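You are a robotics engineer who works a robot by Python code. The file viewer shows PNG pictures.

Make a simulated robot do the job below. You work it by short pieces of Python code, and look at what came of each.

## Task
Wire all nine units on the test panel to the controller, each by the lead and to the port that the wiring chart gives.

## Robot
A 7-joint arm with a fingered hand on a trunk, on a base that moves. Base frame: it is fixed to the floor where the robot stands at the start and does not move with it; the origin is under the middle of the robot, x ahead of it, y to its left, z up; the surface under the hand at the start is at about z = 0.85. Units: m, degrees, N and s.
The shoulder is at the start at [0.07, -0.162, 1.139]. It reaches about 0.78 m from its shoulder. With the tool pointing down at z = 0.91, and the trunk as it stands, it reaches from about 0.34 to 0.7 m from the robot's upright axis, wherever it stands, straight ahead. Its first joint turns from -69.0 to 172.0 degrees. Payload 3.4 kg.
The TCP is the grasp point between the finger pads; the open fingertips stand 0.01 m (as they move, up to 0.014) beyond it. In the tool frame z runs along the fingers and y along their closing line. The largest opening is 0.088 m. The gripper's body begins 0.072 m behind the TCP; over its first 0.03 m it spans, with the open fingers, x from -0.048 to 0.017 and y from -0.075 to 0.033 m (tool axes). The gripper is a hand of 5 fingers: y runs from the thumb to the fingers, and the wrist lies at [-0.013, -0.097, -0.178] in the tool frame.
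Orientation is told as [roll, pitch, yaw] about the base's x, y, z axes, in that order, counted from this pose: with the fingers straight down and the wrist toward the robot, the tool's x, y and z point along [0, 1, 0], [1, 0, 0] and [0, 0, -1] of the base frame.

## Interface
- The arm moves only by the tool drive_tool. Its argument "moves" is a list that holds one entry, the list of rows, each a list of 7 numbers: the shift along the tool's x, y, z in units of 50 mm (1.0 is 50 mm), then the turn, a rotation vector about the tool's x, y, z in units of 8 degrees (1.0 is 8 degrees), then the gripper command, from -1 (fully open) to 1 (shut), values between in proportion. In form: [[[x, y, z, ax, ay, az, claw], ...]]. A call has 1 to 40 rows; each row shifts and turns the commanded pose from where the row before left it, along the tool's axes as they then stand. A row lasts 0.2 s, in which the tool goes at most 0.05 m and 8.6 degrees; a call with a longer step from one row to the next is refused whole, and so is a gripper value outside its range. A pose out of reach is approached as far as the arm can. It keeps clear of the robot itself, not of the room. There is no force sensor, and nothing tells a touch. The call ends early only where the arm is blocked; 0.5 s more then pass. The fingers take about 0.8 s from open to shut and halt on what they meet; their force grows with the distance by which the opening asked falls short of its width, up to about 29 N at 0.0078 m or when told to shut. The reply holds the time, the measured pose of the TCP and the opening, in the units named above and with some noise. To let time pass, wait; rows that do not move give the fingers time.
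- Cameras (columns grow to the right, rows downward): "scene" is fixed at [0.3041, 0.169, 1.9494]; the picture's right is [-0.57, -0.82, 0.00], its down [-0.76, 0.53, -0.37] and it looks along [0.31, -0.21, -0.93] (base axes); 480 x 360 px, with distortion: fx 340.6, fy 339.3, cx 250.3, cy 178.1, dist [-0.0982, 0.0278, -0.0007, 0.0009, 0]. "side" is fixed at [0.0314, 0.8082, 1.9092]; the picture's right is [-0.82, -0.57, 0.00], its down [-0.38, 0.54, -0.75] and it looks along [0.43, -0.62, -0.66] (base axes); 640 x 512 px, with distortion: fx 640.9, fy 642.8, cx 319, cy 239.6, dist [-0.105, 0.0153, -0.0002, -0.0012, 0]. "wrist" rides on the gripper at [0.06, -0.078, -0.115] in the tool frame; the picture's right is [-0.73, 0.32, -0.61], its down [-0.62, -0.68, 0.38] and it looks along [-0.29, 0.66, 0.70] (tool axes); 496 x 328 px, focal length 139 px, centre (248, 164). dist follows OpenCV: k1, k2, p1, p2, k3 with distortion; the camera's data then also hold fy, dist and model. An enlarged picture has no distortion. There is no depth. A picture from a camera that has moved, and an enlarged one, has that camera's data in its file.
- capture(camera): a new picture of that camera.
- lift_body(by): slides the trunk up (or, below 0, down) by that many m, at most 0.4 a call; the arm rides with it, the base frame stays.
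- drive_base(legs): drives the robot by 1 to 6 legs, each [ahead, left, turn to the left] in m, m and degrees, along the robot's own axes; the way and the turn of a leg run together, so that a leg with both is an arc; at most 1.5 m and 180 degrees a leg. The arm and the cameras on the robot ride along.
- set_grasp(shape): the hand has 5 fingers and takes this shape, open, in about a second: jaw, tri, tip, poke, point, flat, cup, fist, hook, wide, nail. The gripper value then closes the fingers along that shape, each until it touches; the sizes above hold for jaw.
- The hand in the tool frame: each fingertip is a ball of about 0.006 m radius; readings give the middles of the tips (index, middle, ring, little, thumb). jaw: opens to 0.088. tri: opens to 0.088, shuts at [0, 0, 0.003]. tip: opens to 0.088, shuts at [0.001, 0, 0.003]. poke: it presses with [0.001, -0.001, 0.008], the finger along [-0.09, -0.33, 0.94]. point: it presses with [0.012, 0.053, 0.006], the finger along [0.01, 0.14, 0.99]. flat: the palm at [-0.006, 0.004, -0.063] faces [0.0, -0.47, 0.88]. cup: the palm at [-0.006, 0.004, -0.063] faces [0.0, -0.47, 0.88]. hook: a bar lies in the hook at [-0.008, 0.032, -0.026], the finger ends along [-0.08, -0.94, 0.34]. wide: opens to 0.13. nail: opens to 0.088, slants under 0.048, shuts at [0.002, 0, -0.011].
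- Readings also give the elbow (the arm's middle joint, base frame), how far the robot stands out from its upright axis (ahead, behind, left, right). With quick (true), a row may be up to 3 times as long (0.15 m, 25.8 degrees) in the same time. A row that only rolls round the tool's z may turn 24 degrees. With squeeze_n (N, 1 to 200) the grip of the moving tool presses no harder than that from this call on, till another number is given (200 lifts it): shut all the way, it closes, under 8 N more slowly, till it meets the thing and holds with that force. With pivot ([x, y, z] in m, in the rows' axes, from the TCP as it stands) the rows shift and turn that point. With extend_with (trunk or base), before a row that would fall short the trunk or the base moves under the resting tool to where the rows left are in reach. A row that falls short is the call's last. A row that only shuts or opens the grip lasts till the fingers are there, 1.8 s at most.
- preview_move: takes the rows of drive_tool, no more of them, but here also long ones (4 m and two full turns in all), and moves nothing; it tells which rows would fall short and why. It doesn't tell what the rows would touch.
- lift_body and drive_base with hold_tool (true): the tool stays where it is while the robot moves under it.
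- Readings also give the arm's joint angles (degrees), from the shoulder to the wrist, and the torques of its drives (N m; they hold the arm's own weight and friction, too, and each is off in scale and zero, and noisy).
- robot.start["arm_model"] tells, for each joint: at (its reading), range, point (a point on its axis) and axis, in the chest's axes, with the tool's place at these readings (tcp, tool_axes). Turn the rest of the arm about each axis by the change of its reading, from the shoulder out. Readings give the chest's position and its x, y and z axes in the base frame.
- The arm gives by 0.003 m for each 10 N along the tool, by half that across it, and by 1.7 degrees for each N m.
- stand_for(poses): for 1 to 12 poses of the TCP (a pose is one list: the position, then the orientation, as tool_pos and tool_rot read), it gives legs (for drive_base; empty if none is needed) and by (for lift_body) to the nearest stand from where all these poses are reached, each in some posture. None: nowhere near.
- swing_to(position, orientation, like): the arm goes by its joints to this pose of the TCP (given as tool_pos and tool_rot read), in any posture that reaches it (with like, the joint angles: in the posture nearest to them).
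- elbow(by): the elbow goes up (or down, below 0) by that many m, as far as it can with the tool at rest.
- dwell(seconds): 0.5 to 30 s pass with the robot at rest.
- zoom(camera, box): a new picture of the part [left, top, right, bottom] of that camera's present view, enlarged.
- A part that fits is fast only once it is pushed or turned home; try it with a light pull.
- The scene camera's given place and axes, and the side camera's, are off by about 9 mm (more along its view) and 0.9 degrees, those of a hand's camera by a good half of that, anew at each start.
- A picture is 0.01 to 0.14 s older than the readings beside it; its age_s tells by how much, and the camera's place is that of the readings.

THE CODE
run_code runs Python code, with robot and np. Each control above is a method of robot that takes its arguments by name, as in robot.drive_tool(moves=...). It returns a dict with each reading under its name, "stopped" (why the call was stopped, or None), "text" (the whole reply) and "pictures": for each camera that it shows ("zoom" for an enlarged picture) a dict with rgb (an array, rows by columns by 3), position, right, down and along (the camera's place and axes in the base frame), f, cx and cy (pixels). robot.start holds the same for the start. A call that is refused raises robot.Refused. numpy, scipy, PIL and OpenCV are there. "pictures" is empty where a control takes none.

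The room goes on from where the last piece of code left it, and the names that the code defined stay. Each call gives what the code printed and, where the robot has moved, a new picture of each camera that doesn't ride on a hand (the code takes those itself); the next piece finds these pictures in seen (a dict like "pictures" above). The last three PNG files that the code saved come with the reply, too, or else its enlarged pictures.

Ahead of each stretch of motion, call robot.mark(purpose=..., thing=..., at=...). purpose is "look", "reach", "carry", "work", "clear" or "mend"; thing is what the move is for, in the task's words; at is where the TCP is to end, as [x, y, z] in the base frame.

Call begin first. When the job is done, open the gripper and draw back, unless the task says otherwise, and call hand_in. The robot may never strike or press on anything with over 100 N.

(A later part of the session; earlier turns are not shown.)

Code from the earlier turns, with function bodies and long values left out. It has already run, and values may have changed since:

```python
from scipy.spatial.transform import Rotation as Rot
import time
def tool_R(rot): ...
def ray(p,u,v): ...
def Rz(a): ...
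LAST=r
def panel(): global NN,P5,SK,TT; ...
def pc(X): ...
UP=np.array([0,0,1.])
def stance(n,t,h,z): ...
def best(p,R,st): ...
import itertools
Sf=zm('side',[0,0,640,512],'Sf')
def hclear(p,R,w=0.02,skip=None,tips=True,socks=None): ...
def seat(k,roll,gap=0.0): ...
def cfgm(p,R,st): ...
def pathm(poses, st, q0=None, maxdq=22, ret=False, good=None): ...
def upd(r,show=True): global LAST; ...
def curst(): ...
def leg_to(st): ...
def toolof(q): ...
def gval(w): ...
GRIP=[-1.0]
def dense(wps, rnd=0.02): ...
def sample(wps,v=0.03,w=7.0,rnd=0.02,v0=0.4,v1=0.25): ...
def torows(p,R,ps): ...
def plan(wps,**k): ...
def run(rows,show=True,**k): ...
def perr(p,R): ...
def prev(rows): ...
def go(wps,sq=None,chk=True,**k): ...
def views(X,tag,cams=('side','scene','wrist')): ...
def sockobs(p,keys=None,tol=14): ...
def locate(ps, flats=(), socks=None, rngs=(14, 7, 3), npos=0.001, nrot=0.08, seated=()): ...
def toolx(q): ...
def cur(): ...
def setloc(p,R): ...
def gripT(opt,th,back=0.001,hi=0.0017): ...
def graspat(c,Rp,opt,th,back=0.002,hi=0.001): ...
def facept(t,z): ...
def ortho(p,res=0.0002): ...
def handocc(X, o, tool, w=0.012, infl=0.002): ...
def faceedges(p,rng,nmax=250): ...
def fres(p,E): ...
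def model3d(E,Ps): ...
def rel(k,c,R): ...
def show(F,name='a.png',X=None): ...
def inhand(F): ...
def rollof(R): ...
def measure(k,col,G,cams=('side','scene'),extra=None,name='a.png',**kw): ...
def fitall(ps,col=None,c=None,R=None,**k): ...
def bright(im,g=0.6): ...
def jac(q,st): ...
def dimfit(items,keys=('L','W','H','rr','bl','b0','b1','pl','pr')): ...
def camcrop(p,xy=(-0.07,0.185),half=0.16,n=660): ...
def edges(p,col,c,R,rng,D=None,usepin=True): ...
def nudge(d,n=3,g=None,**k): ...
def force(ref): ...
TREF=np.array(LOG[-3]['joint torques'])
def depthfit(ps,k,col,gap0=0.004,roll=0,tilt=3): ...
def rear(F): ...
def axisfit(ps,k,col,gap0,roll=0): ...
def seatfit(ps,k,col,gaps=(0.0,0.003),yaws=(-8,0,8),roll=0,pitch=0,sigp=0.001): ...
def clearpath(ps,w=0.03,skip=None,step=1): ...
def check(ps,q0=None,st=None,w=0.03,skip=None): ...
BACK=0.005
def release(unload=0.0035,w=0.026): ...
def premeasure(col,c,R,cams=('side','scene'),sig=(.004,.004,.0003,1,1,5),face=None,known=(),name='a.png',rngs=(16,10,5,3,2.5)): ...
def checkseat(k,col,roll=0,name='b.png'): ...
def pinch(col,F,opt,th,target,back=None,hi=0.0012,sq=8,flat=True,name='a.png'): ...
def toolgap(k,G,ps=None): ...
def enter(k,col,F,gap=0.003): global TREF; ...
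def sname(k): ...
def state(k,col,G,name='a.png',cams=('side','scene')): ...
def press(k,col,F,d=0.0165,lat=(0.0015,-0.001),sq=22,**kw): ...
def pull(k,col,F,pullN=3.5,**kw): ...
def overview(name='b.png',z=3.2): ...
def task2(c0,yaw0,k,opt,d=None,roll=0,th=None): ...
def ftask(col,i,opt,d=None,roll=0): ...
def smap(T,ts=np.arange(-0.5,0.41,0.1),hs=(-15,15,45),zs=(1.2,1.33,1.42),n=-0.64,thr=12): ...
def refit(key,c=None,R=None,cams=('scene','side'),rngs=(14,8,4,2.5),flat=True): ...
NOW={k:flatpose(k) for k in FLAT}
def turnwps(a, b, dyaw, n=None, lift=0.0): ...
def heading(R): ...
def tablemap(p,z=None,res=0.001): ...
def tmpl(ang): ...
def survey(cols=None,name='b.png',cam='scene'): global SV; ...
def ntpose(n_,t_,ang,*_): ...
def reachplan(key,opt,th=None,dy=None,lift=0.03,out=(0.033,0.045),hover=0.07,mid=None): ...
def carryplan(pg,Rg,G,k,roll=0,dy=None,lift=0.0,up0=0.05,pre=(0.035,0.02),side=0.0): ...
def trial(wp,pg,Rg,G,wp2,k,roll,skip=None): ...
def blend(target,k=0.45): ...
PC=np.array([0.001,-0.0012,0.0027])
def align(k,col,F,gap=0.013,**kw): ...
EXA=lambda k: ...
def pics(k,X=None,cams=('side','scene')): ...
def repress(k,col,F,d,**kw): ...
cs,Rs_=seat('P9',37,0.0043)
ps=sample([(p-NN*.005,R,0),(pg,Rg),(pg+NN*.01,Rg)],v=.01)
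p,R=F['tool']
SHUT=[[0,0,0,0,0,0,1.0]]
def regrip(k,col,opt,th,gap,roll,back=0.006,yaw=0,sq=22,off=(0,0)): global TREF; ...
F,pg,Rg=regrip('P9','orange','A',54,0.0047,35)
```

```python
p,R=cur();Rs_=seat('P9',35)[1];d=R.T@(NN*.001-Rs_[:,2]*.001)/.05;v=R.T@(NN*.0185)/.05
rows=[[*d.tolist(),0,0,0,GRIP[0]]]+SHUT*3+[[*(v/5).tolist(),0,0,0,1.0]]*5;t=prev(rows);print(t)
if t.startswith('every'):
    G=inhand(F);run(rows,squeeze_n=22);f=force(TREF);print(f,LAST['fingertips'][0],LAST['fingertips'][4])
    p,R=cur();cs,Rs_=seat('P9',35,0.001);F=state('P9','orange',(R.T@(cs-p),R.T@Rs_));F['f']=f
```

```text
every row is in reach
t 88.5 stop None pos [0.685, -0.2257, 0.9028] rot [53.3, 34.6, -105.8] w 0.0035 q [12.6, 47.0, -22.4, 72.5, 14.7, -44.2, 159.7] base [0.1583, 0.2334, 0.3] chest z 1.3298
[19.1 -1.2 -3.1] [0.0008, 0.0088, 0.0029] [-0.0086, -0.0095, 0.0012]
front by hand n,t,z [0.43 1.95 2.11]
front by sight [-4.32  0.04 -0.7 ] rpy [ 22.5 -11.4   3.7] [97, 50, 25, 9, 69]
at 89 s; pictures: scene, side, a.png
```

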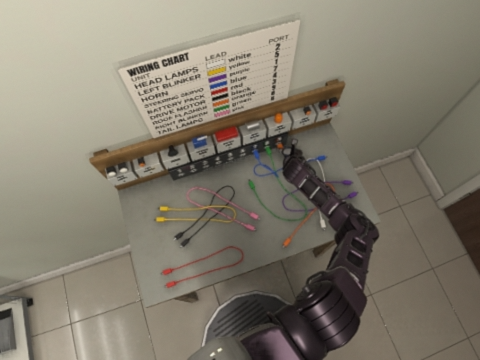

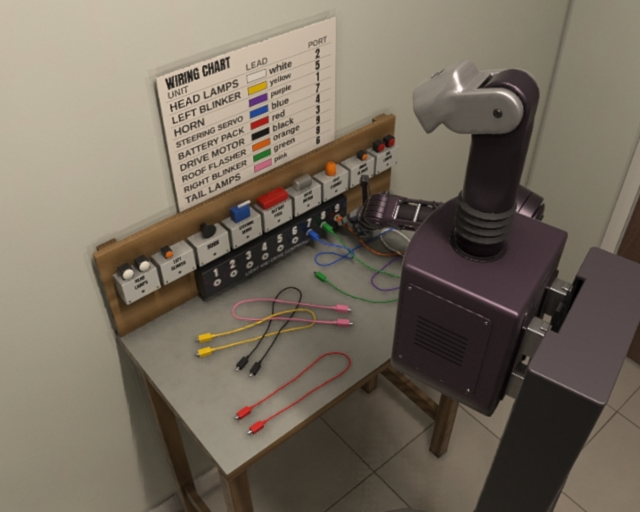

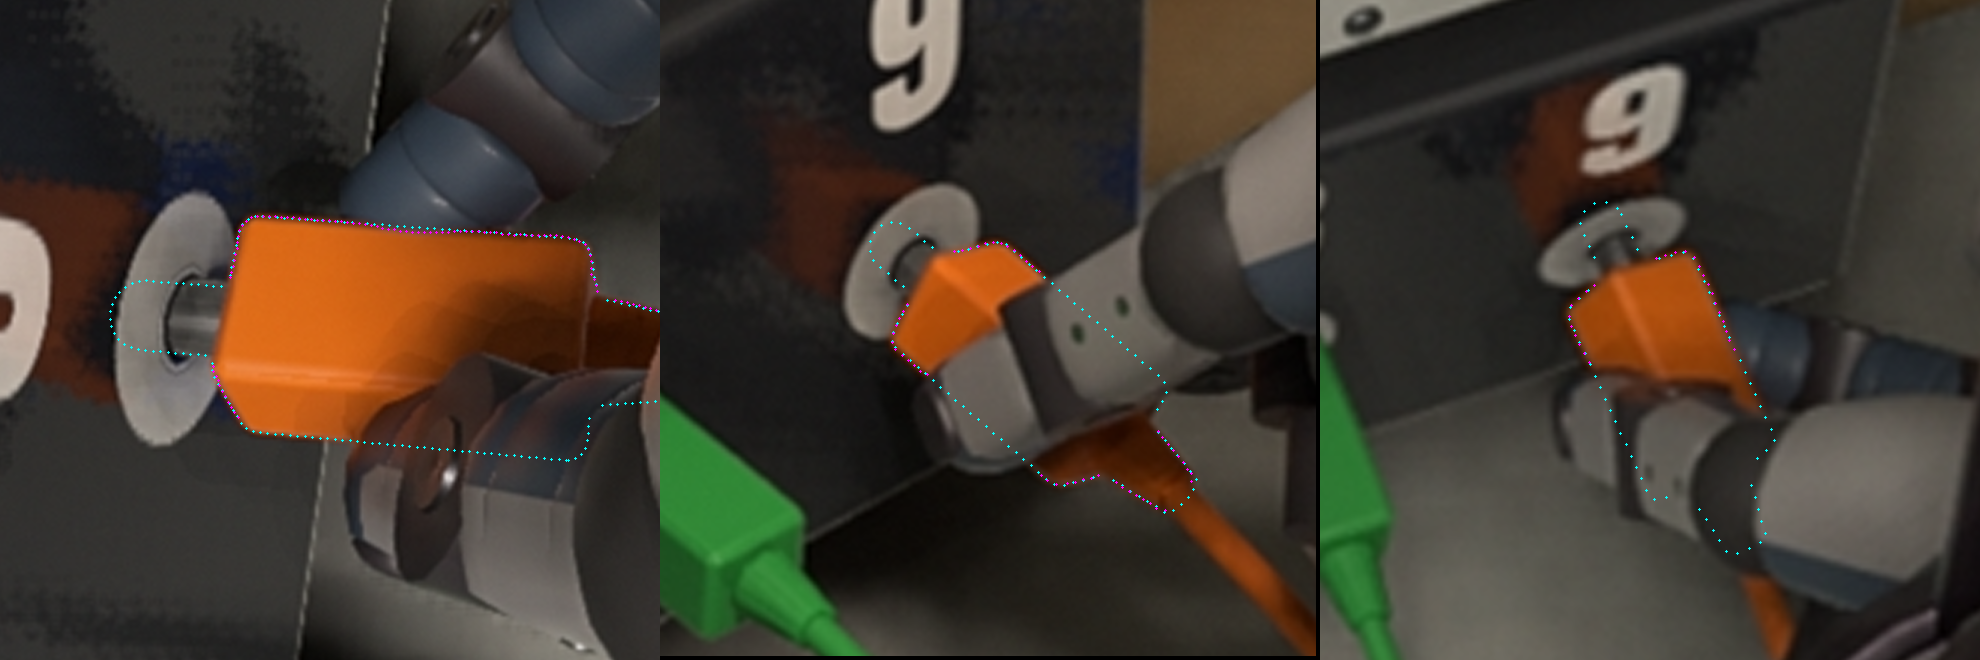

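```python
F=repress('P9','orange',F,UP*.007-TT*.002)
```

```text
t 89.5 stop None pos [0.6862, -0.2275, 0.9064] rot [52.8, 34.6, -106.3] w 0.0033 q [10.8, 44.5, -16.3, 74.0, 13.9, -46.7, 155.0] base [0.1585, 0.2333, 0.3] chest z 1.3313
force [ 7.5 -7.8  8.4] tips [0.0011, 0.0088, 0.0038] [-0.0102, -0.0083, 0.0016]
front by hand n,t,z [-3.29  1.05  2.89]
front by sight [-4.26  0.42  0.02] rpy [15.  -4.8  6.5] [85, 49, 22, 5, 61]
pinch in plug frame [ 4.  -0.5  5.3]
at 90 s; pictures: scene, side, a.png
```

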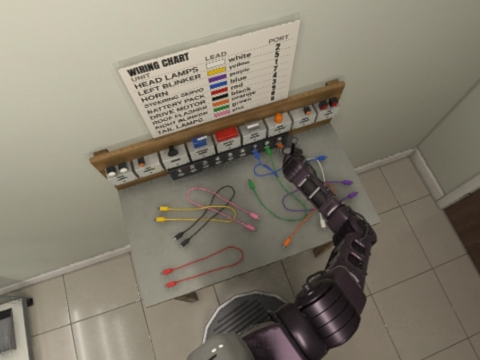

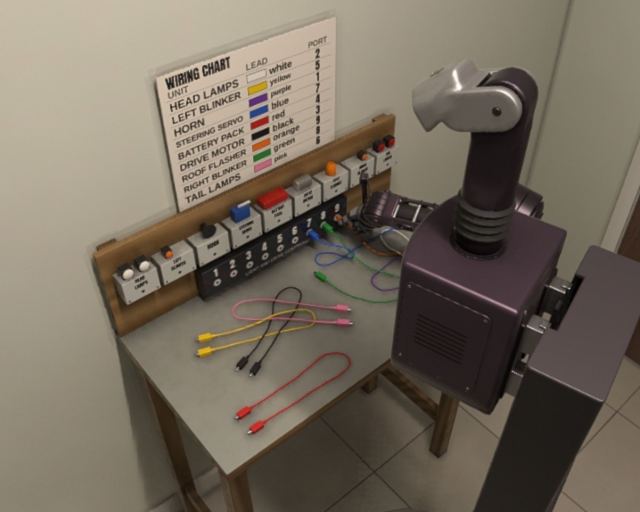

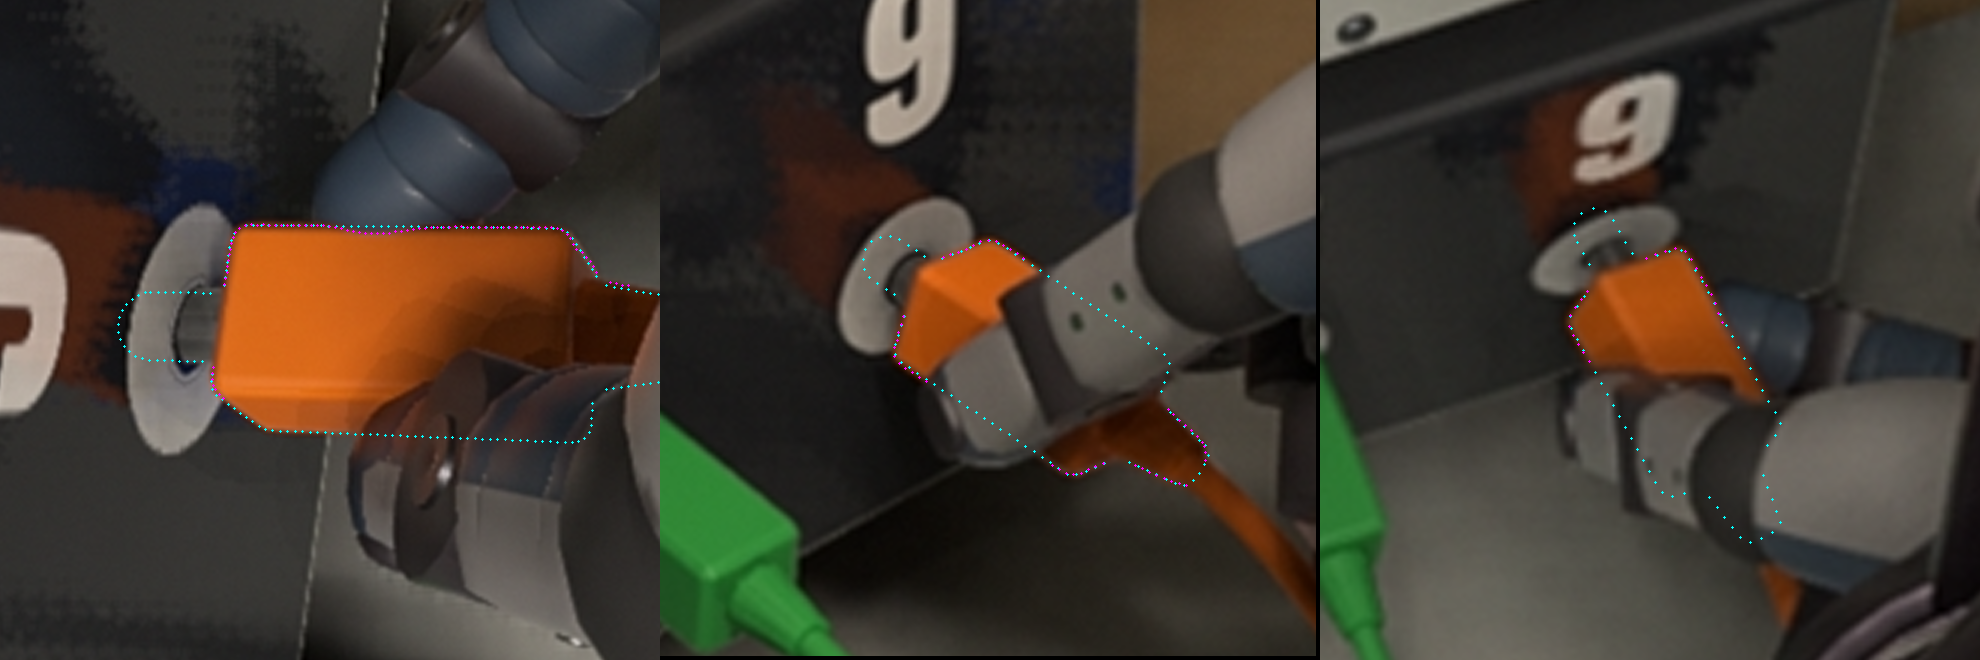

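```python
robot.mark(purpose='mend',thing='plug of the orange lead, new hold to press it home',at=[float(a) for a in SK['P9']-NN*.025])
nudge(-NN*.012-UP*.006+TT*.002,3,show=False);run([[0,0,0,0,0,0,gval(.028)]]);print(force(TREF))
p,R=cur();cs,Rs_=seat('P9',18,0.0045);F=state('P9','orange',(R.T@(cs-p),R.T@Rs_));p,R=F['tool']
ro=F['rpy'][0];cs,Rs_=seat('P9',ro,-F['d'][0]/1e3);pg,Rg,G=graspat(cs,Rs_,'B',54,0.006,0.0)
A_=(p-NN*.04+UP*.055,R);B_=(pg-NN*.04+UP*.055,Rg);w=Rot.from_matrix(R.T@Rg).as_rotvec(degrees=True);print(w,np.linalg.norm(w))
for sgn in(1,-1):
    ww=w if sgn==1 else w*(1-360/np.linalg.norm(w))
    wp=[A_]+[(A_[0]+(B_[0]-A_[0])*s+(UP*.02-NN*.02)*4*s*(1-s),R@Rot.from_rotvec(ww*s,degrees=True).as_matrix()) for s in np.linspace(0,1,7)[1:]]+[(pg-NN*.01+UP*.014,Rg)]
    ps,rows=plan(wp,w=8);check(ps,skip='P9');print(sgn,prev(rows))
```

```text
t 92.1 stop None pos [0.6836, -0.2235, 0.9019] rot [53.9, 34.7, -105.4] w 0.029 q [7.7, 41.1, -9.5, 75.6, 11.9, -46.6, 150.5] base [0.1585, 0.2333, 0.3] chest z 1.3297
[-3.9 -2.2  2.9]
front by hand n,t,z [-3.    1.54  3.15]
front by sight [-4.32 -0.03 -0.73] rpy [17.6 -2.6  1.4] [101, 25, 29, 14, 80]
[ -0.0405  14.564  165.4494] 166.08913386100872
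rows 26 clear 0.0190 sphere 0 row 25 margin -99 None
1 would fall short: row 19, 20, 21, 22, 23, 24 (row 19: joint 3, 6 at its end (1 is at the shoulder); short by 0.004 m and 9.0 degrees; another posture of the arm reaches the last pose; with extend_with the robot looks for a place from which the rows are in reach)
rows 30 clear 0.0190 sphere 0 row 29 margin 11 [ 27.  47. -25.  23. -31.  68.  10.]
-1 every row is in reach
at 97 s; pictures: scene, side, a.png
```

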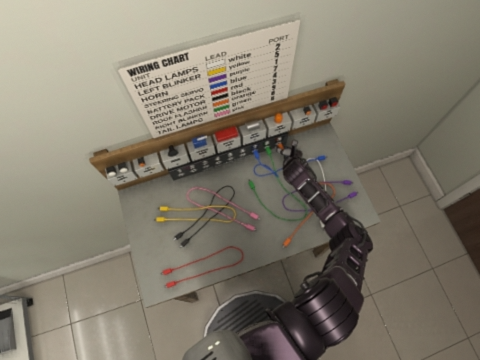

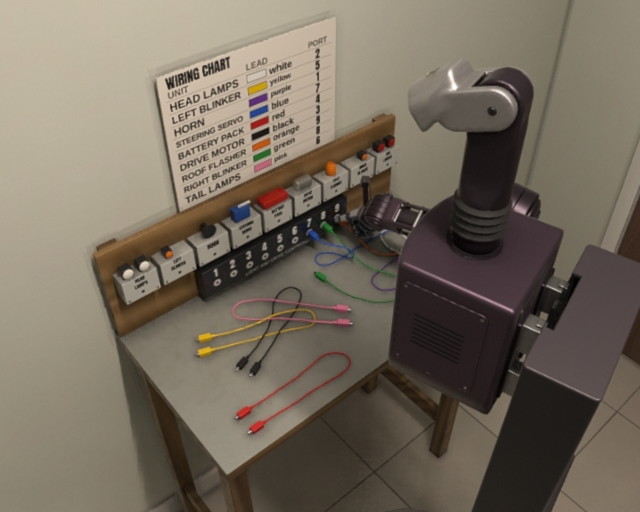

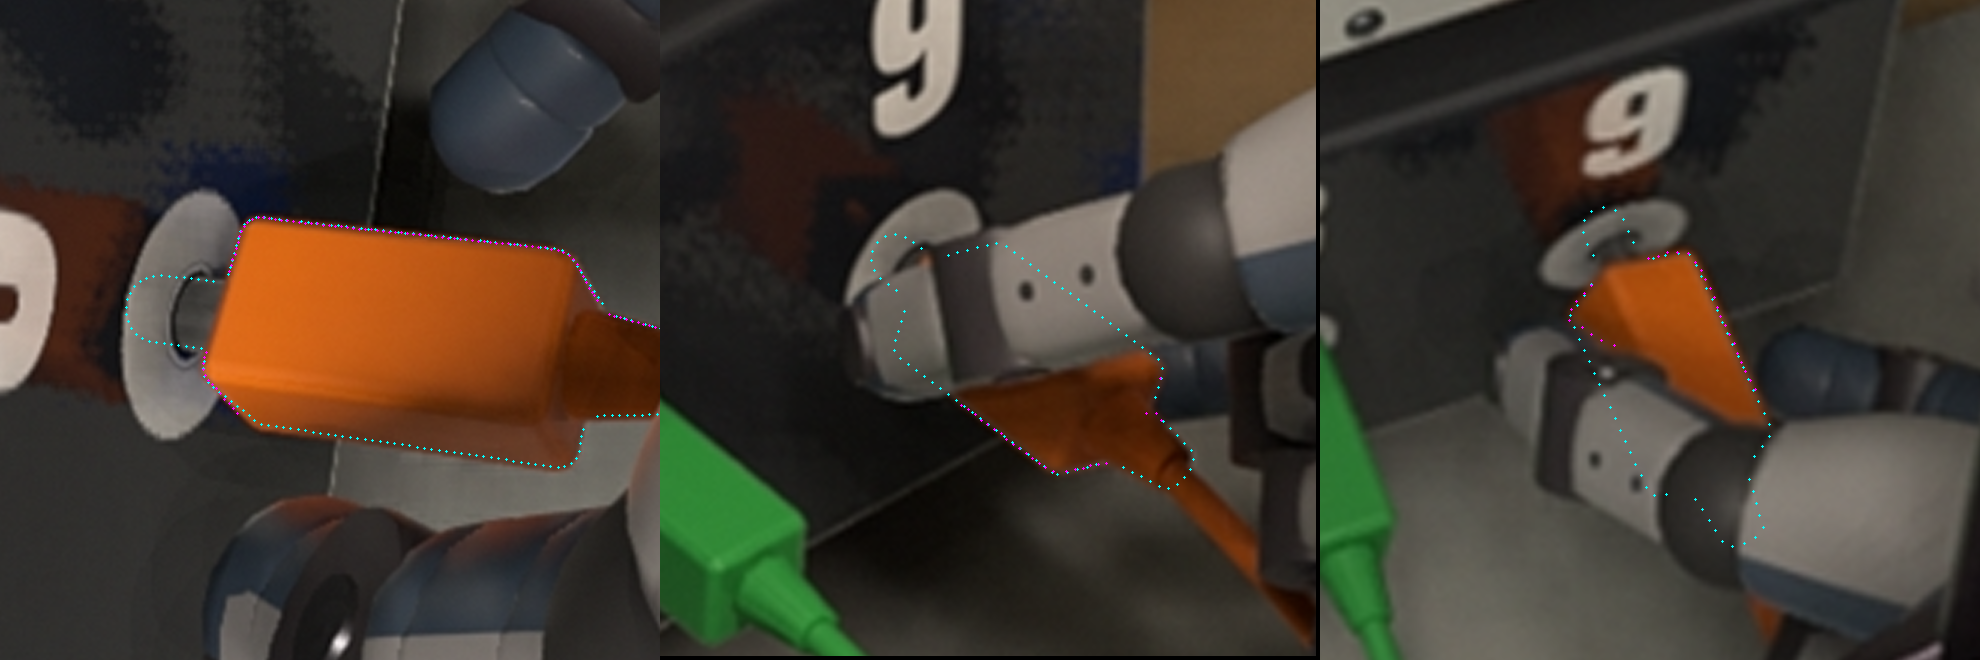

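```python
def pickmap(c,Rp,opt='B',th=52,hs=range(-75,121,15),ts=np.arange(-0.6,0.61,0.1),zs=(1.15,1.25,1.35,1.44),n=-0.63,thr=14):
    pg,Rg,G=graspat(c,Rp,opt,th,BACK,0.0012);print('      '+' '.join('%5d'%round(t*10) for t in ts))
    for h in hs:
        row=[]
        for t in ts:
            b=(-99,0,0)
            for iz,z in enumerate(zs):
                st=stance(n,t,h,z);Q,m=cfgm(pg,Rg,st)
                if Q is None:continue
                i=np.unravel_index(m.argmax(),m.shape)
                if m[i]>b[0]:b=(m[i],iz,Q[i][2])
            row.append(b)
        if max(r[0] for r in row)>thr:print('h%4d '%h+' '.join('%3d%s%d'%(r[0],'-' if r[2]<40 else '+',r[1]) if r[0]>5 else '    .' for r in row))
for k in[('white',0),('black',0),('pink',0),('orange',1),('yellow',1)]:print(k);pickmap(*NOW[k])
```

```text
('white', 0)
         -6    -5    -4    -3    -2    -1     0     1     2     3     4     5     6
h   0     .     .     .  13+0  17+0  10+1     .     .     .     .     .     .     .
h  15     .     .     .  20+0  24+0  19+1  11+2     .     .     .     .     .     .
h  30     .     .     .  23+0  26+0  26+0  19+1   9+1     .     .     .     .     .
h  45     .     .     .  21+0  26+0  26+0  25+0  18+0   8+0     .     .     .     .
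h  60     .     .     .  19+0  33+0  35+0  27-0  22+0  14+0   7-2     .     .     .
h  75     .     .     .     .  29+0  38+0  37+0  28+0  24-0  16-0     .     .     .
h  90     .     .     .     .  18+0  32+0  37+0  34+0  29+0  21-0  11-0     .     .
h 105     .     .     .     .     .  21+0  29+0  31+1  29+1  22+1  12-1     .     .
h 120     .     .     .     .     .     .  19+0  24+0  22+1  17+1   8-0     .     .
('black', 0)
         -6    -5    -4    -3    -2    -1     0     1     2     3     4     5     6
h  60     .     .     .     .   7-1  13-0  14-0  12-0     .     .     .     .     .
h  75     .     .     .     .     .  11-1  14-0  14-0   6-0     .     .     .     .
('pink', 0)
         -6    -5    -4    -3    -2    -1     0     1     2     3     4     5     6
h -15  24+0  17-1   7-1     .     .     .     .     .     .     .     .     .     .
h   0  31+0  22+1  18+2   6+2     .     .     .     .     .     .     .     .     .
h  15  44+0  29+1  23+2  13+2   5+2     .     .     .     .     .     .     .     .
h  30  45+0  42+0  31+2  21+2  15+3   6+2     .     .     .     .     .     .     .
h  45  48-0  38+1  39+0  29+0  28+3  16+3  11+2     .     .     .     .     .     .
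h  60  31+0  41+0  37-0  33+2  29+3  22+3  18+2  12+1     .     .     .     .     .
h  75     .  36+0  45+0  39-2  28-3  28+1  24+0  21+0   5+0     .     .     .     .
h  90     .  22+0  39+0  41-2  41-2  28-2  30+0  25+0  13+0     .     .     .     .
h 105     .     .  21+0  40+0  40+1  41-2  34+0  26+0  18+0     .     .     .     .
h 120     .     .   6-0  20-1  36+0  40+1  43-1  37+0  21+0     .     .     .     .
('orange', 1)
         -6    -5    -4    -3    -2    -1     0     1     2     3     4     5     6
h  15     .     .     .     .     .     .  10-2  15-1  18-0  16-0     .     .     .
h  30     .     .     .     .   8+0  13-0  15-2  19-1  22-1  23-0  17-0     .     .
h  45     .     .     .     .   8+0  17+0  23-0  23-2  27-1  28-1  25-0  13-0     .
h  60     .     .     .     .   5-0  17-1  25-1  27-1  29-1  31-1  29-0  22-0     .
h  75     .     .     .     .     .  11+1  20-0  30-1  30-2  34-1  31-1  26-0  14-0
h  90     .     .     .     .     .     .  13+1  20-0  28-1  32-1  32-0  26-0  18-0
h 105     .     .     .     .     .     .   5+1  10+2  16-2  24-0  27-0  25-0  18-0
h 120     .     .     .     .     .     .     .     .   6-2  11-2  17-0  19-0  13-0
('yellow', 1)
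         -6    -5    -4    -3    -2    -1     0     1     2     3     4     5     6
h   0     .     .     .   9-0  16-0  15-0     .     .     .     .     .     .     .
h  15     .     .     .  16-0  25-0  29-0  24-0     .     .     .     .     .     .
h  30     .     .   5-0  18-0  28-0  35-0  36-0  18-0     .     .     .     .     .
h  45     .     .     .  18-0  29-0  37-0  41-0  38-0     .     .     .     .     .
h  60     .     .     .  13-0  27-0  35-1  43-0  43-0  31-0     .     .     .     .
h  75     .     .     .   6-0  21-0  33-0  42-0  45-0  41-0     .     .     .     .
h  90     .     .     .     .  13-0  22-0  33-0  40-0  41-0  16-0     .     .     .
h 105     .     .     .     .     .   9-0  16-0  28-0  33-0  22-0     .     .     .
h 120     .     .     .     .     .     .   6+1  14-0  21-0  10-0     .     .     .
at 97 s; pictures: none, as the robot has not moved
```

```python
def baseok(s):
    n,t=s[:2];return min(np.hypot(n+0.35,abs(t)-x) for x in(0.33,0.37))>0.29 and n<-0.555
def ntask(key,k,d=None,roll=0,opt='B'):
    c,R=NOW[key];return task2(c,np.degrees(np.arctan2(R[1,0],R[0,0])),k,opt,d,roll)
T={'white-':ntask(('white',0),'P2',-168,0),'white+':ntask(('white',0),'P2',192,0),'white- r':ntask(('white',0),'P2',-168,-25),'white+ r':ntask(('white',0),'P2',192,-25),'black0':ntask(('black',0),'P3'),'black1':ntask(('black',1),'P3'),'pink+':ntask(('pink',0),'P6'),'pink-':ntask(('pink',0),'P6',-220),'yellow':ntask(('yellow',1),'P5'),'red':ntask(('red',1),'P4'),'purple':ntask(('purple',0),'P1')}
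STS=[s for s in itertools.product([-0.63,-0.56],np.arange(-0.4,0.31,0.1).round(2),[15,30,45,60,75,90,105],[1.12,1.2,1.28,1.36,1.43]) if baseok(s)]
t0=time.time();MM={k:np.array([pathm(P,stance(*s),maxdq=30) for s in STS]) for k,P in T.items()};print(time.time()-t0)
for k,M in MM.items():
    i=np.argsort(-M)[:5];print(k,[(STS[j][0],float(STS[j][1]),STS[j][2],STS[j][3],round(M[j])) for j in i])
    m,qs=pathm(T[k],stance(*STS[i[0]]),maxdq=30,ret=True)
    if qs is not None:print(qs[[0,len(qs)//3,2*len(qs)//3,-1]].round())
```

```text
54.14855098724365
white- [(-0.56, 0.1, 60, 1.36, 21), (-0.56, 0.1, 60, 1.43, 19), (-0.56, 0.1, 75, 1.36, 18), (-0.56, -0.0, 60, 1.36, 16), (-0.56, 0.1, 45, 1.43, 16)]
[[  32.   68. -115.   90.  -64.   58.  -42.]
 [  25.   80. -101.   87.  -12.   57.  -48.]
 [ -35.   60.  -15.  102.   17.   11.  -41.]
 [  -7.   17.    6.   93.   -2.  -29.  -42.]]
white+ [(-0.63, 0.2, 105, 1.2, 15), (-0.63, 0.2, 105, 1.12, 13), (-0.63, 0.2, 90, 1.2, 10), (-0.63, 0.2, 90, 1.43, 6), (-0.63, 0.2, 90, 1.12, 6)]
[[ 123.   84.  111.  101.    8.   52. -108.]
 [  93.   33.  128.  113.   13.   33. -131.]
 [  70.    5.  117.  123.  -18.  -28. -113.]
 [ -25.   25.   69.  102.   25.  -52.  -55.]]
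white- r [(-0.56, 0.1, 60, 1.43, 24), (-0.56, -0.0, 60, 1.43, 19), (-0.56, -0.0, 45, 1.43, 18), (-0.63, 0.2, 75, 1.36, 17), (-0.56, 0.1, 45, 1.43, 17)]
[[  29.   53. -123.   68.  -47.   55.  -56.]
 [   2.   70.  -76.   75.  -17.   52.  -53.]
 [ -24.   50.  -24.   95.  -10.   -6.  -32.]
 [   7.   26.  -20.   74.  -14.  -45.  -25.]]
white+ r [(-0.63, 0.2, 90, 1.12, 19), (-0.63, 0.2, 105, 1.2, 16), (-0.63, 0.2, 105, 1.12, 16), (-0.63, 0.2, 90, 1.2, 15), (-0.56, 0.1, 105, 1.43, 13)]
[[ 114.   54.  116.  118.   15.   53. -117.]
 [ 113.   14.  122.  120.    2.   41. -134.]
 [ 111.   -0.  124.  120.  -45.   -2. -132.]
 [  82.    7.   96.  104.  -42.  -60. -152.]]
black0 [(-0.56, -0.1, 15, 1.2, 15), (-0.56, -0.1, 45, 1.36, 15), (-0.56, -0.0, 30, 1.28, 14), (-0.56, 0.1, 90, 1.36, 14), (-0.56, -0.0, 45, 1.36, 14)]
[[  83.   20. -126.   74.  -16.   66.   -7.]
 [  82.   48. -114.  103.  -26.   36.   17.]
 [  89.   58. -129.  122.  -31.  -16.   42.]
 [  89.   55. -128.  118.  -16.  -35.   42.]]
black1 [(-0.56, 0.1, 60, 1.28, 24), (-0.56, -0.1, 60, 1.36, 24), (-0.56, -0.0, 60, 1.36, 23), (-0.56, -0.0, 45, 1.28, 22), (-0.56, -0.1, 45, 1.28, 22)]
[[  67.   44. -120.   67.   -7.   56.  -15.]
 [  28.   68.  -63.  100.  -40.   27.   22.]
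 [   5.   74.  -52.  117.  -34.  -25.   33.]
 [  -2.   67.  -37.  114.  -19.  -50.   31.]]
pink+ [(-0.63, -0.0, 75, 1.43, 7), (-0.63, 0.2, 105, 1.12, 5), (-0.63, 0.2, 105, 1.28, 4), (-0.63, -0.2, 75, 1.28, 3), (-0.63, -0.2, 75, 1.12, 2)]
[[  38.   13.  129.   42. -133.  -65.   67.]
 [  42.   -8.  123.   82. -131.  -19.   40.]
 [  36.    2.  140.   90. -134.   53.   13.]
 [   1.   17.  113.   55. -124.   71.   13.]]
pink- [(-0.63, -0.2, 15, 1.12, -99), (-0.63, -0.2, 15, 1.2, -99), (-0.63, -0.2, 15, 1.28, -99), (-0.63, -0.2, 15, 1.36, -99), (-0.63, -0.2, 15, 1.43, -99)]
yellow [(-0.56, -0.0, 45, 1.36, 38), (-0.56, -0.1, 30, 1.36, 36), (-0.56, -0.1, 45, 1.36, 34), (-0.63, -0.0, 45, 1.28, 34), (-0.63, -0.1, 45, 1.28, 34)]
[[ 40.  34. -79.  51. -25.  42.  -2.]
 [ 14.  51. -49.  88. -57.  19.  32.]
 [-10.  61. -40. 102. -63. -15.  50.]
 [-17.  64. -34.  99. -57. -28.  57.]]
red [(-0.63, -0.0, 45, 1.36, 46), (-0.56, -0.1, 45, 1.43, 45), (-0.63, 0.1, 60, 1.36, 45), (-0.56, -0.1, 30, 1.43, 45), (-0.63, -0.1, 30, 1.36, 44)]
[[ 45.  31. -97.  68. -25.  32.  -3.]
 [ 30.  51. -75.  93. -46.  15.  21.]
 [  1.  60. -47.  98. -59. -12.  48.]
 [  4.  61. -43.  85. -47. -18.  50.]]
purple [(-0.63, -0.2, 15, 1.36, 44), (-0.63, -0.1, 15, 1.36, 40), (-0.63, -0.1, 30, 1.43, 37), (-0.56, -0.1, 15, 1.43, 36), (-0.63, -0.2, 30, 1.36, 35)]
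[[  -9.   24.   42.   62.    1.  -13.  -38.]
 [ -22.   23.   26.   93.    8.  -23.  -41.]
 [ -11.   24.    2.   96.   32.  -25.  -74.]
 [  16.   22.  -19.   71.   64.  -28. -109.]]
at 97 s; pictures: none, as the robot has not moved
```

```python
o,d=ray(Sf,1045/2,755/2);print('torso low corner',o+d*(0.125-o[1])/d[1]);o,d=ray(Sf,1215/2,838/2);print(o+d*(0.125-o[1])/d[1])
S2=(-0.565,0.08,60,1.39);ST=stance(*S2)
def holdcheck(p,R,st0,st1,q0,n=12):
    Qp=np.array([q0]);v=np.array([99.])
    for s in np.linspace(0,1,n)[1:]:
        st=np.array(st0)*(1-s)+np.array(st1)*s;Q,m=cfgm(p,R,st)
        if Q is None:return -99,None
        Q=Q.reshape(-1,7);m=m.ravel();k=m>0;Q,m=Q[k],m[k];V=np.minimum(np.where(np.abs(Q[:,None]-Qp[None]).max(-1)<20,v[None],-99).max(1),m);k=V>0
        if not k.any():return -99,None
        Qp,v=Q[k],V[k]
    return round(v.max()),Qp[v.argmax()].round()
p,R=cur();cs,Rs_=seat('P9',12,0.0043);pg,Rg,G=graspat(cs,Rs_,'B',53,0.006,0.0)
A_=(p-NN*.04+UP*.055,R);B_=(pg-NN*.06+UP*.06,Rg);w=Rot.from_matrix(R.T@Rg).as_rotvec(degrees=True);ww=w*(1-360/np.linalg.norm(w)) if w[2]>0 else w
wp=[A_]+[(A_[0]+(B_[0]-A_[0])*s+(UP*.02-NN*.02)*4*s*(1-s),R@Rot.from_rotvec(ww*s,degrees=True).as_matrix()) for s in np.linspace(0,1,7)[1:]]
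ps,rows=plan(wp,w=8);qs=check(ps,skip='P9');print(prev(rows));print(holdcheck(*B_,curst(),ST,qs[-1]),best(pg,Rg,ST) if callable(best) else '',leg_to(ST))
for k in T:print(k,round(pathm(T[k],ST,maxdq=30)),end='; ')
```

```text
torso low corner [0.1073 0.125  1.083 ]
[-0.0268  0.125   1.0827]
rows 29 clear 0.0207 sphere 0 row 0 margin 22 [ -5.  45.  17.  69. -64.  58.  37.]
every row is in reach
(14, array([-52.,   9.,  44.,  98., -47.,  32.,  20.])) (np.float64(33.96002026359401), array([-32.04  ,  12.3726,  53.0929,  72.9725, -59.6098,  45.9246,  19.2224])) [-0.06454782472462542, -0.21575460993072199, 44.66205259184568]
white- 20; white+ -99; white- r 24; white+ r -99; black0 -99; black1 -99; pink+ -99; pink- -99; yellow -99; red 43; purple 6;
at 99 s; pictures: scene, side
```

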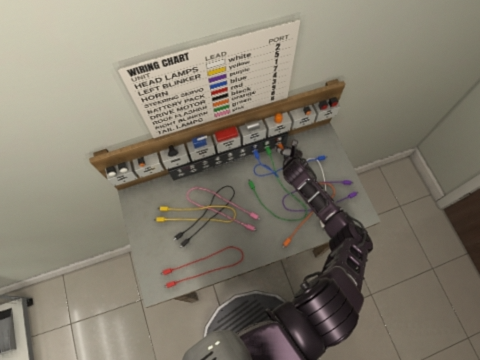

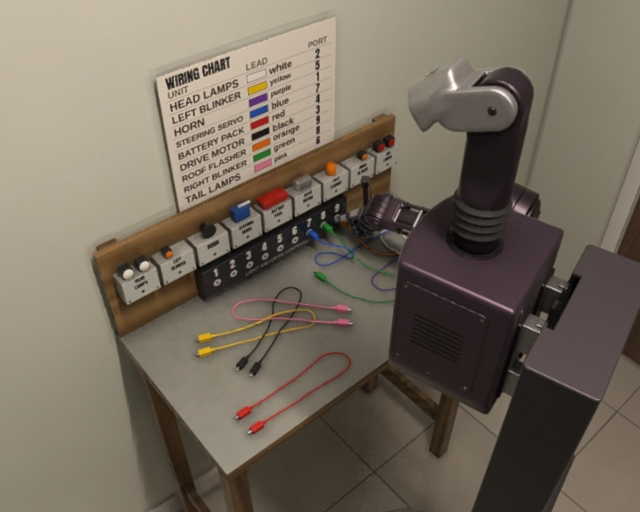

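```python
T['white- r15']=ntask(('white',0),'P2',-168,-15);out=[]
for s in itertools.product([-0.56,-0.53],[-0.02,0.02,0.05],[45,52,60,68]):
    if min(np.hypot(s[0]+0.35,abs(s[1])-x) for x in(0.33,0.37))<0.3:continue
    r_=[]
    for k in('white- r15','black1','yellow','red'):
        ms=[(round(pathm(T[k],stance(*s,z),maxdq=30)),z) for z in(1.3,1.35,1.39,1.43)];r_.append(max(ms))
    out.append((min(a for a,b in r_),s,r_))
for o in sorted(out,key=lambda a:-a[0])[:8]:print(o)
```

```text
(27, (-0.53, 0.05, 60), [(27, 1.43), (29, 1.35), (33, 1.39), (41, 1.43)])
(25, (-0.53, 0.02, 52), [(25, 1.43), (28, 1.35), (39, 1.39), (46, 1.43)])
(24, (-0.56, 0.05, 60), [(24, 1.39), (25, 1.3), (30, 1.35), (43, 1.43)])
(24, (-0.53, -0.02, 52), [(24, 1.39), (29, 1.35), (34, 1.39), (42, 1.43)])
(24, (-0.53, 0.05, 52), [(24, 1.43), (25, 1.35), (31, 1.39), (41, 1.43)])
(22, (-0.56, 0.02, 60), [(22, 1.39), (24, 1.3), (32, 1.39), (41, 1.43)])
(21, (-0.56, 0.05, 52), [(21, 1.43), (24, 1.3), (35, 1.35), (43, 1.39)])
(21, (-0.53, -0.02, 45), [(21, 1.43), (26, 1.35), (41, 1.39), (46, 1.43)])
at 99 s; pictures: none, as the robot has not moved
```

```python
S2=(-0.54,0.04,57,1.40);ST=stance(*S2)
robot.mark(purpose='mend',thing='plug of the orange lead, new hold to press it home',at=[float(a) for a in pg])
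if go(wp,w=8):
    print(holdcheck(*cur(),curst(),ST,np.array(LAST['joint angles'])))
    upd(robot.drive_base(legs=[leg_to(ST)],hold_tool=True));print(LAST['text'].split('\n')[0]);perr(*B_)
```

```text
t 105.4 stop None pos [0.624, -0.2052, 0.965] rot [-52.8, -11.9, 74.7] w 0.0289 q [-1.1, 37.8, 26.5, 69.4, -77.6, 65.8, 40.8] base [0.1585, 0.2333, 0.3] chest z 1.3302
err n,t,z mm [ 0.73 -0.8  -2.11] rot [-0.05  0.25 -0.07]
(13, array([-53.,   8.,  45.,  93., -43.,  38.,  14.]))
t 111.0 stop None pos [0.6219, -0.208, 0.9629] rot [-52.7, -11.8, 75.0] w 0.0289 q [-43.2, 5.2, 61.8, 105.6, -73.8, 52.9, 45.3] base [0.2031, 0.0657, 36.0] chest z 1.3299
t: 111.0
err n,t,z mm [ 1.26  1.2  -3.94] rot [-0.19  0.35  0.16]
at 111 s; pictures: scene, side
```

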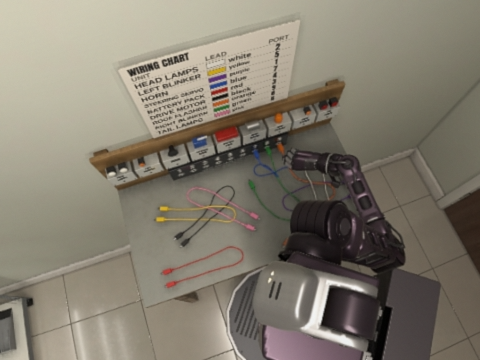

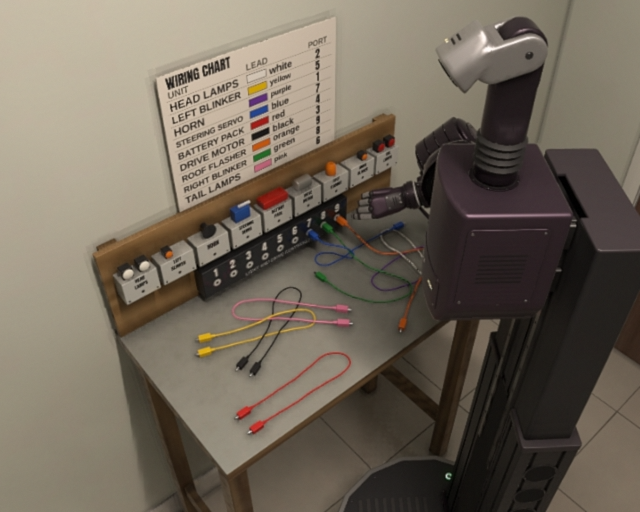

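```python
print(LAST['text']);print(pc(np.array(curst()[:2]+[0])))
upd(robot.lift_body(by=0.06,hold_tool=True));print(pc(LAST['elbow']))
F=checkseat('P9','orange',17,'b.png')
```

```text
t: 111.0
tool_pos: [0.6219, -0.208, 0.9629]
tool_rot: [-52.7, -11.8, 75.0]
width: 0.0289
shape: tip
fingertips: [[0.0003, 0.0209, 0.0026], [-0.0083, -0.0032, -0.0399], [-0.0213, -0.0062, -0.0472], [-0.0311, -0.0068, -0.0518], [0.0003, -0.021, 0.0027]]
joint angles: [-43.2, 5.2, 61.8, 105.6, -73.8, 52.9, 45.3]
joint torques: [-4.35, 3.04, 3.57, 3.11, 0.74, -0.15, 0.02]
elbow: [0.2243, -0.1825, 1.097]
trunk travel left (down, up): [-0.816, 0.124]
robot x, y, heading: [0.2031, 0.0657, 36.0]
stands out: [0.261, 0.261, 0.261, 0.495]
chest position: [0.2023, 0.0633, 1.3299]
chest axes: [[0.8082, 0.589, 0.0012], [-0.589, 0.8082, 0.0022], [0.0003, -0.0025, 1.0]]
cut short: leg 1
[-0.5601  0.0243  0.    ]
t 112.5 stop None pos [0.622, -0.2075, 0.9634] rot [-52.7, -11.8, 75.0] w 0.0289 q [-37.3, 4.5, 60.0, 93.2, -72.3, 55.5, 33.3] base [0.2029, 0.0659, 36.0] chest z 1.3864
[-0.4624  0.2303  1.1368]
P9 orange front [-4.05  0.17 -0.5 ] rpy [17.8 -3.4  1.2] [91, 67]
at 112 s; pictures: scene, side, b.png
```

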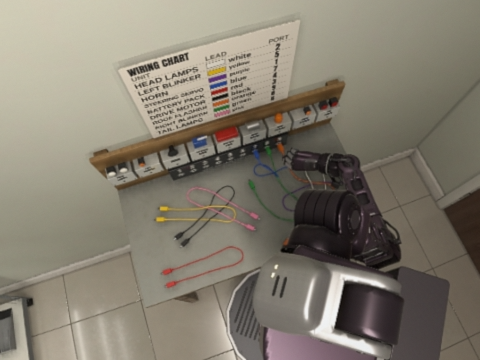

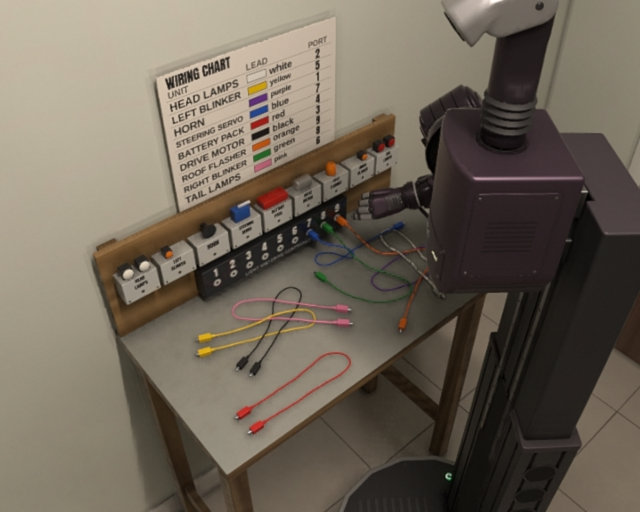

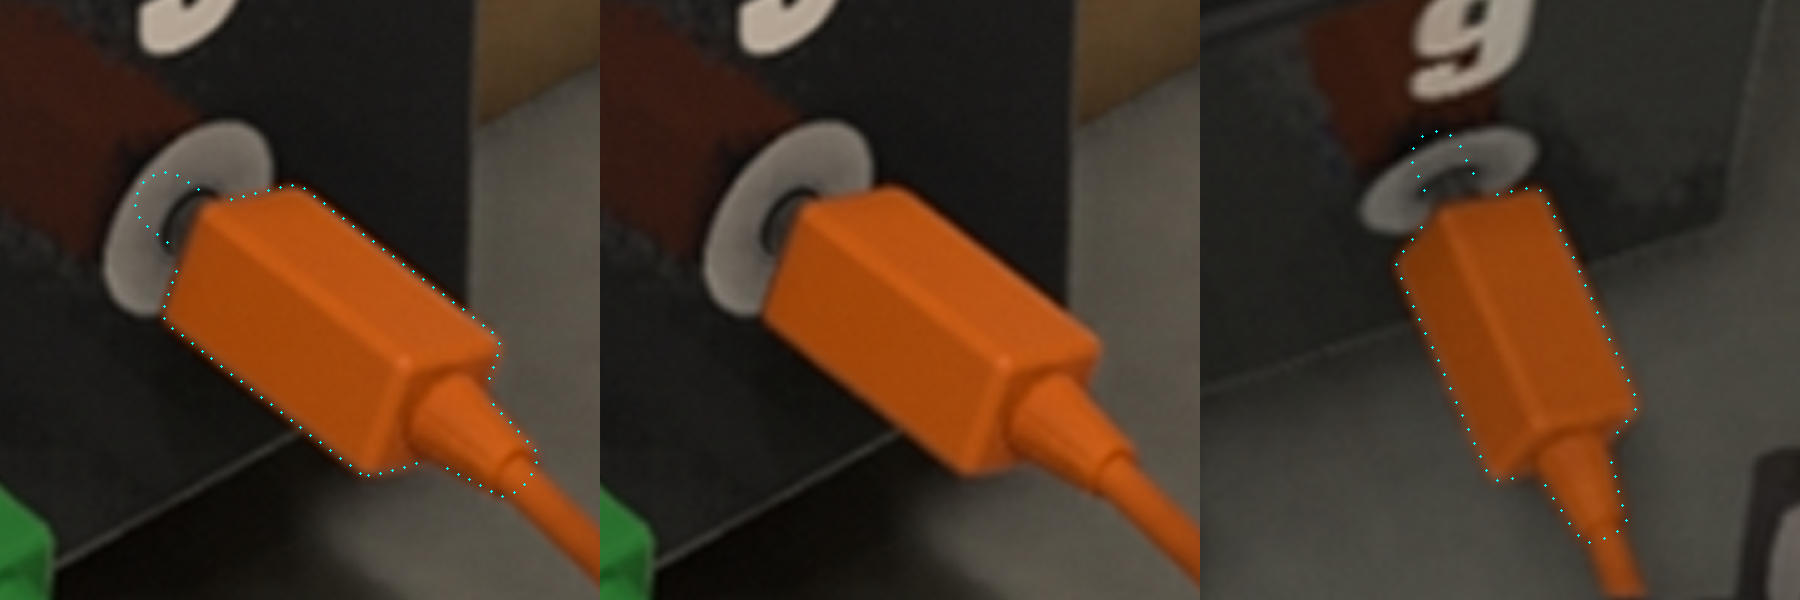

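```python
def straddle(k,col,gap,roll,th=53,back=0.006,pre=True):
    global TREF
    cs,Rs_=seat(k,roll,gap);pg,Rg,G=graspat(cs,Rs_,'B',th,back,0.0)
    wp=([(pg-NN*.012+UP*.018,Rg,gval(.026))] if pre is True else list(pre))+[(pg,Rg,gval(.026))];ps,rows=plan(wp,v=0.015,rnd=.008);check(ps,skip=k,w=.026);t=prev(rows)
    if not t.startswith('every'):print(t);return None
    run(rows);TREF=np.array(LAST['joint torques'])
    F=state(k,col,(Rg.T@(cs-pg),Rg.T@Rs_),name='b.png');p,R=F['tool'];F['e']=p-pg;print('hand off plan',((p-pg)@Rs_*1e3).round(1));F['G']=G;return F
def shutpress(k,col,F,gap,roll,d=None,lat=(0.001,-0.0005)):
    p,R=cur();dd=R.T@(-F['e']*0.8)/.05;v=R.T@(NN*(d or gap+0.0145)+TT*lat[0]+UP*lat[1])/.05
    rows=[[*dd.tolist(),0,0,0,GRIP[0]]]+SHUT*3+[[*(v/5).tolist(),0,0,0,1.0]]*5
    run(rows,squeeze_n=22);f=force(TREF);print('force',f,LAST['fingertips'][0],LAST['fingertips'][4])
    p,R=cur();cs,Rs_=seat(k,roll,0.001);F2=state(k,col,(R.T@(cs-p),R.T@Rs_));F2['f']=f;return F2
F=straddle('P9','orange',0.0041,15)
if F and np.abs(F['e']).max()<0.004:F=shutpress('P9','orange',F,0.0041,15)
```

```text
rows 8 clear 0.0114 sphere 0 row 7 margin 23 [-26.  16.  56.  66. -64.  58.  19.]
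t 115.1 stop None pos [0.6817, -0.2223, 0.9064] rot [-52.9, -14.9, 74.6] w 0.0263 q [-24.4, 15.1, 58.6, 65.7, -68.1, 60.1, 20.4] base [0.203, 0.0658, 36.0] chest z 1.3864
front by hand n,t,z [-2.27  0.16  0.69]
front by sight [-4.5   0.01 -0.28] rpy [22.3 -3.6  0.4] [93, 11, 9, 29, 41]
hand off plan [2.5 0.8 0.6]
t 118.0 stop None pos [0.6873, -0.2234, 0.9064] rot [-52.5, -15.0, 74.8] w 0.0074 q [-23.3, 17.1, 58.0, 62.8, -68.0, 60.4, 20.3] base [0.2028, 0.0659, 36.0] chest z 1.389
force [17.3  0.9 -3.6] [0.0025, 0.0082, 0.0021] [0.0024, -0.0096, 0.0016]
front by hand n,t,z [-1.22  0.73  1.64]
front by sight [-0.36 -0.23  0.3 ] rpy [17.1 -1.2 -0.7] [90, 32, 9, 25, 39]
at 118 s; pictures: scene, side, b.png, a.png
```

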